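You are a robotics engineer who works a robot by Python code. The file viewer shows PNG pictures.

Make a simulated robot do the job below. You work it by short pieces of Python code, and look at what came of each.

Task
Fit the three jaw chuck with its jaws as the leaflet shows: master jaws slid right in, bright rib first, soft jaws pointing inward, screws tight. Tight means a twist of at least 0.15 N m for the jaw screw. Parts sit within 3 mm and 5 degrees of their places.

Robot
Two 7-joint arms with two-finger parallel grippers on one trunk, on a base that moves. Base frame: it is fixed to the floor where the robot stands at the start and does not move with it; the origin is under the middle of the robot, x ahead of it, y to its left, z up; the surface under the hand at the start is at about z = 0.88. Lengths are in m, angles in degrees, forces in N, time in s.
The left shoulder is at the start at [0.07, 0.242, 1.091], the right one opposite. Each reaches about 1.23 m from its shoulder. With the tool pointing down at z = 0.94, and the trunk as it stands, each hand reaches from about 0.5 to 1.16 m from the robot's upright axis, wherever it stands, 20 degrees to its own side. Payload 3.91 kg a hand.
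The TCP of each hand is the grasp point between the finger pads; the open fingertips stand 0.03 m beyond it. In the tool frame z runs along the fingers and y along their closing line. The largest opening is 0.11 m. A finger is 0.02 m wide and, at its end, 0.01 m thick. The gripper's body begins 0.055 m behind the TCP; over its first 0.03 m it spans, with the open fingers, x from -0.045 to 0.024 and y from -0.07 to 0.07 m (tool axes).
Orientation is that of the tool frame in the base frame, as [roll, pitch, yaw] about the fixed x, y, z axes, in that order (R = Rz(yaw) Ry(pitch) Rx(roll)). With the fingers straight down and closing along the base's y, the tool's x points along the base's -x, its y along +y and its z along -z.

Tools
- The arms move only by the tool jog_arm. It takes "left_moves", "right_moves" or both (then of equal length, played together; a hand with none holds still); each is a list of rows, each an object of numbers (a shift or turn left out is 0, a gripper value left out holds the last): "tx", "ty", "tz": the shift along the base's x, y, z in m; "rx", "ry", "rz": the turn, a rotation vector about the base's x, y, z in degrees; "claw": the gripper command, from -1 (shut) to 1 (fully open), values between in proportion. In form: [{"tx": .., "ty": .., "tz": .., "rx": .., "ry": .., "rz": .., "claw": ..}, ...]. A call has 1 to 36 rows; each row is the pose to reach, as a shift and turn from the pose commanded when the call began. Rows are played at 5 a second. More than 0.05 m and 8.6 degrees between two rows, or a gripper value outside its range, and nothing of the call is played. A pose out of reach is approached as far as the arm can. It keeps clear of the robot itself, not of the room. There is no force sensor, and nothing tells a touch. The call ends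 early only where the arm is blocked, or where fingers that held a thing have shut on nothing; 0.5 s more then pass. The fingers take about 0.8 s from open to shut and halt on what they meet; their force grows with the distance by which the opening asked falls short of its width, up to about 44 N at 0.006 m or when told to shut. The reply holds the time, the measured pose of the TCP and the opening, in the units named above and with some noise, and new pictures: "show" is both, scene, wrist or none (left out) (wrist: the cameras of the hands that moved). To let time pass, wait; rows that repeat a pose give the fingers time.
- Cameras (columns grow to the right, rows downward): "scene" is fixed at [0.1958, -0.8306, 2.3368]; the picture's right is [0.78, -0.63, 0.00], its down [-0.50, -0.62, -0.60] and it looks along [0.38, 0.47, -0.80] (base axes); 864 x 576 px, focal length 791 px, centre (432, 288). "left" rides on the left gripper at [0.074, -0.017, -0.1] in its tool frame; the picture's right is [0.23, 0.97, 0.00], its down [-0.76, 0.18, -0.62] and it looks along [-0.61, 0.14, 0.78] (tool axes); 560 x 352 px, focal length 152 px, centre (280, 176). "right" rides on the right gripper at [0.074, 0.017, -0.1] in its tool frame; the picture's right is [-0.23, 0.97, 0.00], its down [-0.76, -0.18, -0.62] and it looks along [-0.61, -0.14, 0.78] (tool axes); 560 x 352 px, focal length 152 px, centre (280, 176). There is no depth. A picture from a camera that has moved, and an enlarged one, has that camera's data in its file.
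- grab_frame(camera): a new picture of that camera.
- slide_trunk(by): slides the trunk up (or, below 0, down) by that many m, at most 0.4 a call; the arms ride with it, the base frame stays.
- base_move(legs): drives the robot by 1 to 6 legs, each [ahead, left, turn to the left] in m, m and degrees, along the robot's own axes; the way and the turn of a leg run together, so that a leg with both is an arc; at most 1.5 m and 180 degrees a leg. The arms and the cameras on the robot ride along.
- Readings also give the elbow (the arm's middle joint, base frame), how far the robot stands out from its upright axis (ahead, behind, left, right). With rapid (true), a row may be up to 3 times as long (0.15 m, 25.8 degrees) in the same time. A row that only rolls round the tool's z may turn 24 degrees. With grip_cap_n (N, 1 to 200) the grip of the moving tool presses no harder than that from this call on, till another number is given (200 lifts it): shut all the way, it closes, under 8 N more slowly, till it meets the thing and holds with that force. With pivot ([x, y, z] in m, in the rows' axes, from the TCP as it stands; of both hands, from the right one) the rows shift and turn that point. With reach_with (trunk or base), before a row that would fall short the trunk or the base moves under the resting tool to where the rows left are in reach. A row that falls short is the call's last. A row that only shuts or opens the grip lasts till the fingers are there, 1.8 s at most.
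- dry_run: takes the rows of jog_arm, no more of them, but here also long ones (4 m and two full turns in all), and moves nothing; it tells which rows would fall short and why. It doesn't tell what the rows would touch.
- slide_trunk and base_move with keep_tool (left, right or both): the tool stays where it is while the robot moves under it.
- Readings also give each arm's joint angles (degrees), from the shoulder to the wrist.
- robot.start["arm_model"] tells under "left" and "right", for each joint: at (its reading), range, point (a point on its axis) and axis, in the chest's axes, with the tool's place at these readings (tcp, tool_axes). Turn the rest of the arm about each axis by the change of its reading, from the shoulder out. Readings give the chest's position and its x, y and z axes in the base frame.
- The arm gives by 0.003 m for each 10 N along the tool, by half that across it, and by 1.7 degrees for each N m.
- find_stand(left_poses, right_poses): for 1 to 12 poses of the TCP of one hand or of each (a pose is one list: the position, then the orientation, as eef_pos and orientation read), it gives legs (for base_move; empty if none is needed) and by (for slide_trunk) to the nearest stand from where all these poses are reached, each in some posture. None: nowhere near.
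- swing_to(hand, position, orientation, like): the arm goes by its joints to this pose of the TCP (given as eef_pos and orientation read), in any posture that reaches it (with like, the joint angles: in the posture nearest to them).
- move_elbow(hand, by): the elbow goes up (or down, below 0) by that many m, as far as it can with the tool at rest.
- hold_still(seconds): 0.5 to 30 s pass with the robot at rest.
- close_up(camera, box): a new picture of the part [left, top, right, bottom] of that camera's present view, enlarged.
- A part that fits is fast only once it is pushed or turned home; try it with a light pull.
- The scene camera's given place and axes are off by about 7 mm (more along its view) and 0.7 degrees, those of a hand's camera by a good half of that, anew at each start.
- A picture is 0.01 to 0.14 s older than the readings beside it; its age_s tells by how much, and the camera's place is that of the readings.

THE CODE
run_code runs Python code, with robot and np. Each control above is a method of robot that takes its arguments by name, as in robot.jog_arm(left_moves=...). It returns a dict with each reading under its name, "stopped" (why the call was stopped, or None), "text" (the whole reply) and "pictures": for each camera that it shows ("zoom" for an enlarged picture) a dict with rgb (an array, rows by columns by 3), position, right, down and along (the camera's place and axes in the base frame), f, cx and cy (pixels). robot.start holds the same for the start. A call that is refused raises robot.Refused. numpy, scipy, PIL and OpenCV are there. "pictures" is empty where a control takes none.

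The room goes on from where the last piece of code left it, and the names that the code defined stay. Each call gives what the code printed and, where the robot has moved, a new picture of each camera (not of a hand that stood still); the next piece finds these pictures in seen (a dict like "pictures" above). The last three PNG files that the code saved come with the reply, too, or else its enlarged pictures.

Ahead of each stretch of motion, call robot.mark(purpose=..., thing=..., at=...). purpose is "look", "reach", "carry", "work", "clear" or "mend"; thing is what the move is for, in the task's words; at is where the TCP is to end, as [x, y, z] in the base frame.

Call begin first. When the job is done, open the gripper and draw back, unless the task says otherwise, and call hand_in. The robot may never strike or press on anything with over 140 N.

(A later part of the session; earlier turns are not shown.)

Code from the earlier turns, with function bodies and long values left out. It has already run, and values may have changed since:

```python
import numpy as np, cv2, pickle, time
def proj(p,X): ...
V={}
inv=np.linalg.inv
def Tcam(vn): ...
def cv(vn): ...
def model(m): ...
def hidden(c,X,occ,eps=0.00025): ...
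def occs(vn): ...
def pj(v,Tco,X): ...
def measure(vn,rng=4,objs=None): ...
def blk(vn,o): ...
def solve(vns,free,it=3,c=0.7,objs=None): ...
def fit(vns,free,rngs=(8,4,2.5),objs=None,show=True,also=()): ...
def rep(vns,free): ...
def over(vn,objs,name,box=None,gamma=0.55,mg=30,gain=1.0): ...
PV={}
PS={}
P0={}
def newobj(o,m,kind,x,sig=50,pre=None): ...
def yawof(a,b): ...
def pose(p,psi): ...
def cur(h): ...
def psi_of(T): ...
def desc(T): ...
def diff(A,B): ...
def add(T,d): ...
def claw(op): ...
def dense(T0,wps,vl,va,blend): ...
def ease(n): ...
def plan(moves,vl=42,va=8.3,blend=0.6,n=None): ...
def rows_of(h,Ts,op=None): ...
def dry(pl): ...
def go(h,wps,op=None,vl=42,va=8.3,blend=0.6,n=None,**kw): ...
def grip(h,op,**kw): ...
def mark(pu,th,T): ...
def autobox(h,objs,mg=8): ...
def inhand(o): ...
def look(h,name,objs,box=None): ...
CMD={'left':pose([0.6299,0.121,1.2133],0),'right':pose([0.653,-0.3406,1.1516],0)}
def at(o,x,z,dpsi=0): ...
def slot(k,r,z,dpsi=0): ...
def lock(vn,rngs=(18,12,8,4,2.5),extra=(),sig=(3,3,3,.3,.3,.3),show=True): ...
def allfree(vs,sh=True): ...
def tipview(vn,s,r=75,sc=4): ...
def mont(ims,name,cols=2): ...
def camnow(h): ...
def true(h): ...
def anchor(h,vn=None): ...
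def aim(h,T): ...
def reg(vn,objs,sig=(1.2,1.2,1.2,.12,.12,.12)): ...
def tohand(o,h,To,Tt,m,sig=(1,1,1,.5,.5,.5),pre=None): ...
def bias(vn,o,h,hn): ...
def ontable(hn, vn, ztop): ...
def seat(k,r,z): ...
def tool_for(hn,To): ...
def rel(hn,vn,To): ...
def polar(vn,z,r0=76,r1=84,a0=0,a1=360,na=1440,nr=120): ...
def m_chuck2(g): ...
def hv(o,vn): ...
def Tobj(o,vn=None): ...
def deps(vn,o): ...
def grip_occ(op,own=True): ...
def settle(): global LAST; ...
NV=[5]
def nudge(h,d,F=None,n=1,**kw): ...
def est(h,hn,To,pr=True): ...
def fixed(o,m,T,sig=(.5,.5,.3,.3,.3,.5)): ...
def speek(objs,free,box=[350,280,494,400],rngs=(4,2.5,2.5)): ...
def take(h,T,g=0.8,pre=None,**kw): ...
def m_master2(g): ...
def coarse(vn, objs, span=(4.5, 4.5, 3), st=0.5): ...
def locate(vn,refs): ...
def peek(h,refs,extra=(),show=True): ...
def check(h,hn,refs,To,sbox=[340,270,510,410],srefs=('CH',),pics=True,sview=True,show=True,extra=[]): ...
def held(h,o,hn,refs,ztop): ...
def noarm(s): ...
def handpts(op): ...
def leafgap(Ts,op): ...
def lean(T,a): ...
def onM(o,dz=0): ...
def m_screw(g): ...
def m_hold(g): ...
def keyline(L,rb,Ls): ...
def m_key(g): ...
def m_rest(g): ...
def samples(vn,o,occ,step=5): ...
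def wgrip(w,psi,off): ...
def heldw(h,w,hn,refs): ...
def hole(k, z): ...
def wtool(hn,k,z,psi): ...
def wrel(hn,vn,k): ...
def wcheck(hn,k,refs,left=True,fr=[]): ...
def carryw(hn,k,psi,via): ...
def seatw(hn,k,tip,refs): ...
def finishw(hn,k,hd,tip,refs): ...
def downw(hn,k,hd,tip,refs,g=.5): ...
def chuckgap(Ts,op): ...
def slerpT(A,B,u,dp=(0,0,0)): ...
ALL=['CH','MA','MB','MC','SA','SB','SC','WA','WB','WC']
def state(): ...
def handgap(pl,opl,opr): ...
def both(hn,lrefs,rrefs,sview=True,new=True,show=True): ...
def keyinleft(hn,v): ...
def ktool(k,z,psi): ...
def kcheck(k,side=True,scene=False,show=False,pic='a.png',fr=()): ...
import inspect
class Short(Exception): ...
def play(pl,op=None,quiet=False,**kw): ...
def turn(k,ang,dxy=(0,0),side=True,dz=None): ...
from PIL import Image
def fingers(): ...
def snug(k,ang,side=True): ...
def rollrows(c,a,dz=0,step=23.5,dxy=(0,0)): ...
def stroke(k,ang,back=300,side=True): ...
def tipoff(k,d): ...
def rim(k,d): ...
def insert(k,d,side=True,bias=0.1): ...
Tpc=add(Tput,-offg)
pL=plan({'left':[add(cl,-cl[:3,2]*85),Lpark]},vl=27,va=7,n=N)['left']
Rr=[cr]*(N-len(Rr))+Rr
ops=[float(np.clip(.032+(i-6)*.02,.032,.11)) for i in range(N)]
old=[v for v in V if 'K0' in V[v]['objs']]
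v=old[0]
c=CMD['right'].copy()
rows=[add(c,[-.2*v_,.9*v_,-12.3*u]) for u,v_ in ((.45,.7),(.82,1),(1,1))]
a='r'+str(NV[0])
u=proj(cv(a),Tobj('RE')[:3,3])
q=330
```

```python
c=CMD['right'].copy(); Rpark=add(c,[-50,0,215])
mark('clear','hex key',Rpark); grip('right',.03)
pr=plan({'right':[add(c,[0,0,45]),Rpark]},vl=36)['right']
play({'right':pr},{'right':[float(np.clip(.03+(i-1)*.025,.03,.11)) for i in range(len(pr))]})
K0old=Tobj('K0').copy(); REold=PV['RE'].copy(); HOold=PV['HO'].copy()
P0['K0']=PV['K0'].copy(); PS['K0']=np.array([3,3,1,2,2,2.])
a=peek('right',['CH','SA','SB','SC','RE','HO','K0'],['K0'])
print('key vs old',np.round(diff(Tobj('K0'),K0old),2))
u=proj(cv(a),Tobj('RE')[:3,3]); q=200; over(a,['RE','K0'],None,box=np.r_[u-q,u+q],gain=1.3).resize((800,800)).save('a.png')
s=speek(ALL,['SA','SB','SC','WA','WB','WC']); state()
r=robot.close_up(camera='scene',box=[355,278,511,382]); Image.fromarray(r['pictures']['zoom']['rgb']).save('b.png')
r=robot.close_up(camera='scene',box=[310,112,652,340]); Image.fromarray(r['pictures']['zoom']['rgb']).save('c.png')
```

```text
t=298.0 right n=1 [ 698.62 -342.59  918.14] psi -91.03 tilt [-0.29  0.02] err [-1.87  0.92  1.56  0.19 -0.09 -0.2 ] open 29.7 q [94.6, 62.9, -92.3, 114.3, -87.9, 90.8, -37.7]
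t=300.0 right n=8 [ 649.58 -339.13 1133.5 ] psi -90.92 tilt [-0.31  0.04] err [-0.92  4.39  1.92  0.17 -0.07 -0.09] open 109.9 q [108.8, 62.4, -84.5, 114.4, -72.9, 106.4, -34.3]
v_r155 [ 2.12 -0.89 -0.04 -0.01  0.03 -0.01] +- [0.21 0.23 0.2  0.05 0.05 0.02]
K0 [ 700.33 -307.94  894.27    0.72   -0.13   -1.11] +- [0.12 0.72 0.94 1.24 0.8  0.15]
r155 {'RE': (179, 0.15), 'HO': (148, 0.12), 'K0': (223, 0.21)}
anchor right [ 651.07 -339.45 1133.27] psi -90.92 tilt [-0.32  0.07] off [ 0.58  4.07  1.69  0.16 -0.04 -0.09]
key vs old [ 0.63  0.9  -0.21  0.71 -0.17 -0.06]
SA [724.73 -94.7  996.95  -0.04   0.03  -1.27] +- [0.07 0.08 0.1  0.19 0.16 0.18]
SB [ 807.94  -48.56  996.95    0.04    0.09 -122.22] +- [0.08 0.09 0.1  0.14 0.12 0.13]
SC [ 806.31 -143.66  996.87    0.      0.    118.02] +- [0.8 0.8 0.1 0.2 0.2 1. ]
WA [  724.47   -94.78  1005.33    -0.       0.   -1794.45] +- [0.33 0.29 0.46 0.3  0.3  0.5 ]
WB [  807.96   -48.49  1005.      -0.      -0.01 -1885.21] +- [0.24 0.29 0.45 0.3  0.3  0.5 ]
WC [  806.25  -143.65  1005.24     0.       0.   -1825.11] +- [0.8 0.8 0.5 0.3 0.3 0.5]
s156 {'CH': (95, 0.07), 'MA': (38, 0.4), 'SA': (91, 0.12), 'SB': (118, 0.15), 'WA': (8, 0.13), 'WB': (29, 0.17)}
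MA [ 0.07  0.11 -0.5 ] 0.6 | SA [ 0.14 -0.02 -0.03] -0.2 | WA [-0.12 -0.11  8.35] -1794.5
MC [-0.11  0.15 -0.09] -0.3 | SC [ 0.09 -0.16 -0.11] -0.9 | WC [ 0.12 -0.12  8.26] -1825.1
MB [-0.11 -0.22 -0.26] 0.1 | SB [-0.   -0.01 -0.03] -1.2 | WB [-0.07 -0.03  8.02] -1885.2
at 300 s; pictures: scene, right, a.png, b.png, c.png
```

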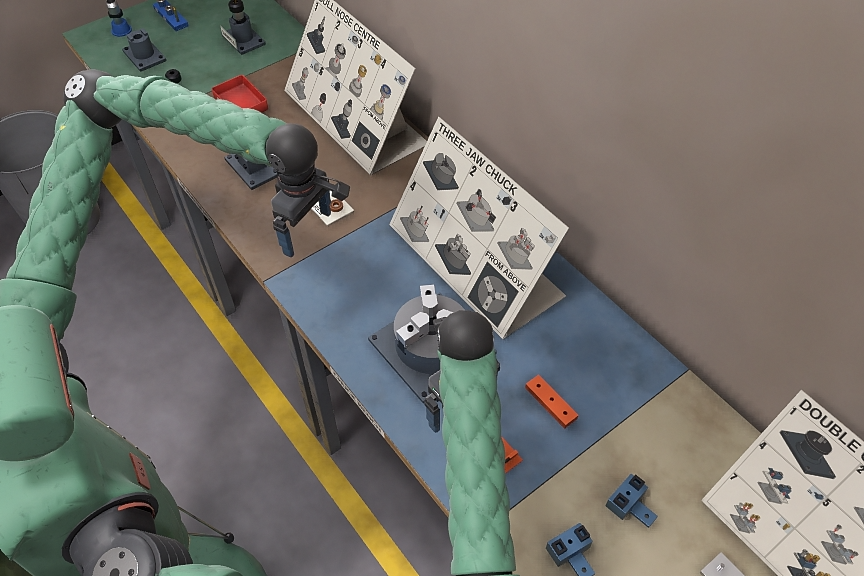

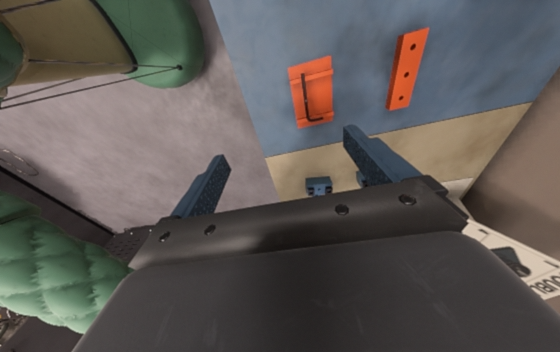

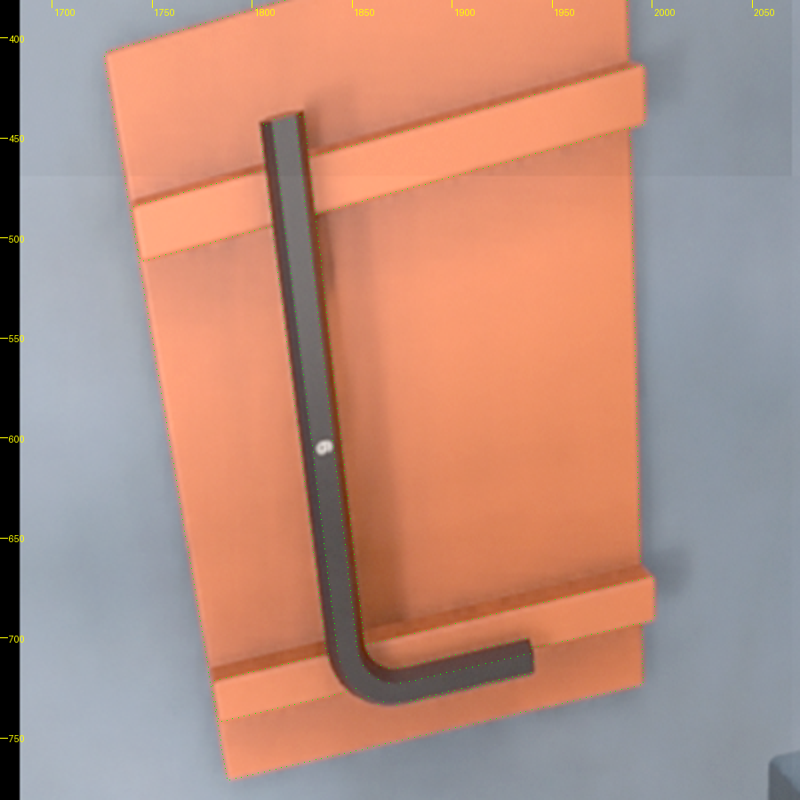

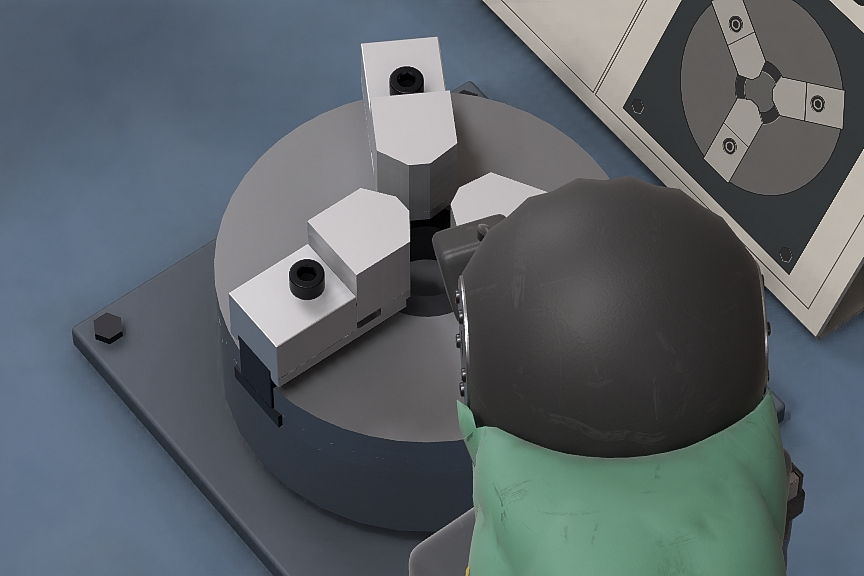

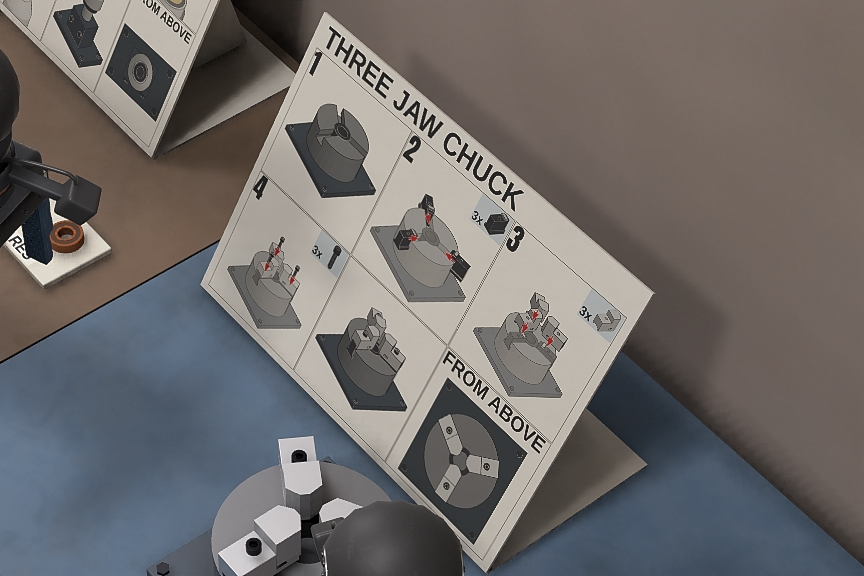

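Request:
hand_in()

```text
Handed in.
```

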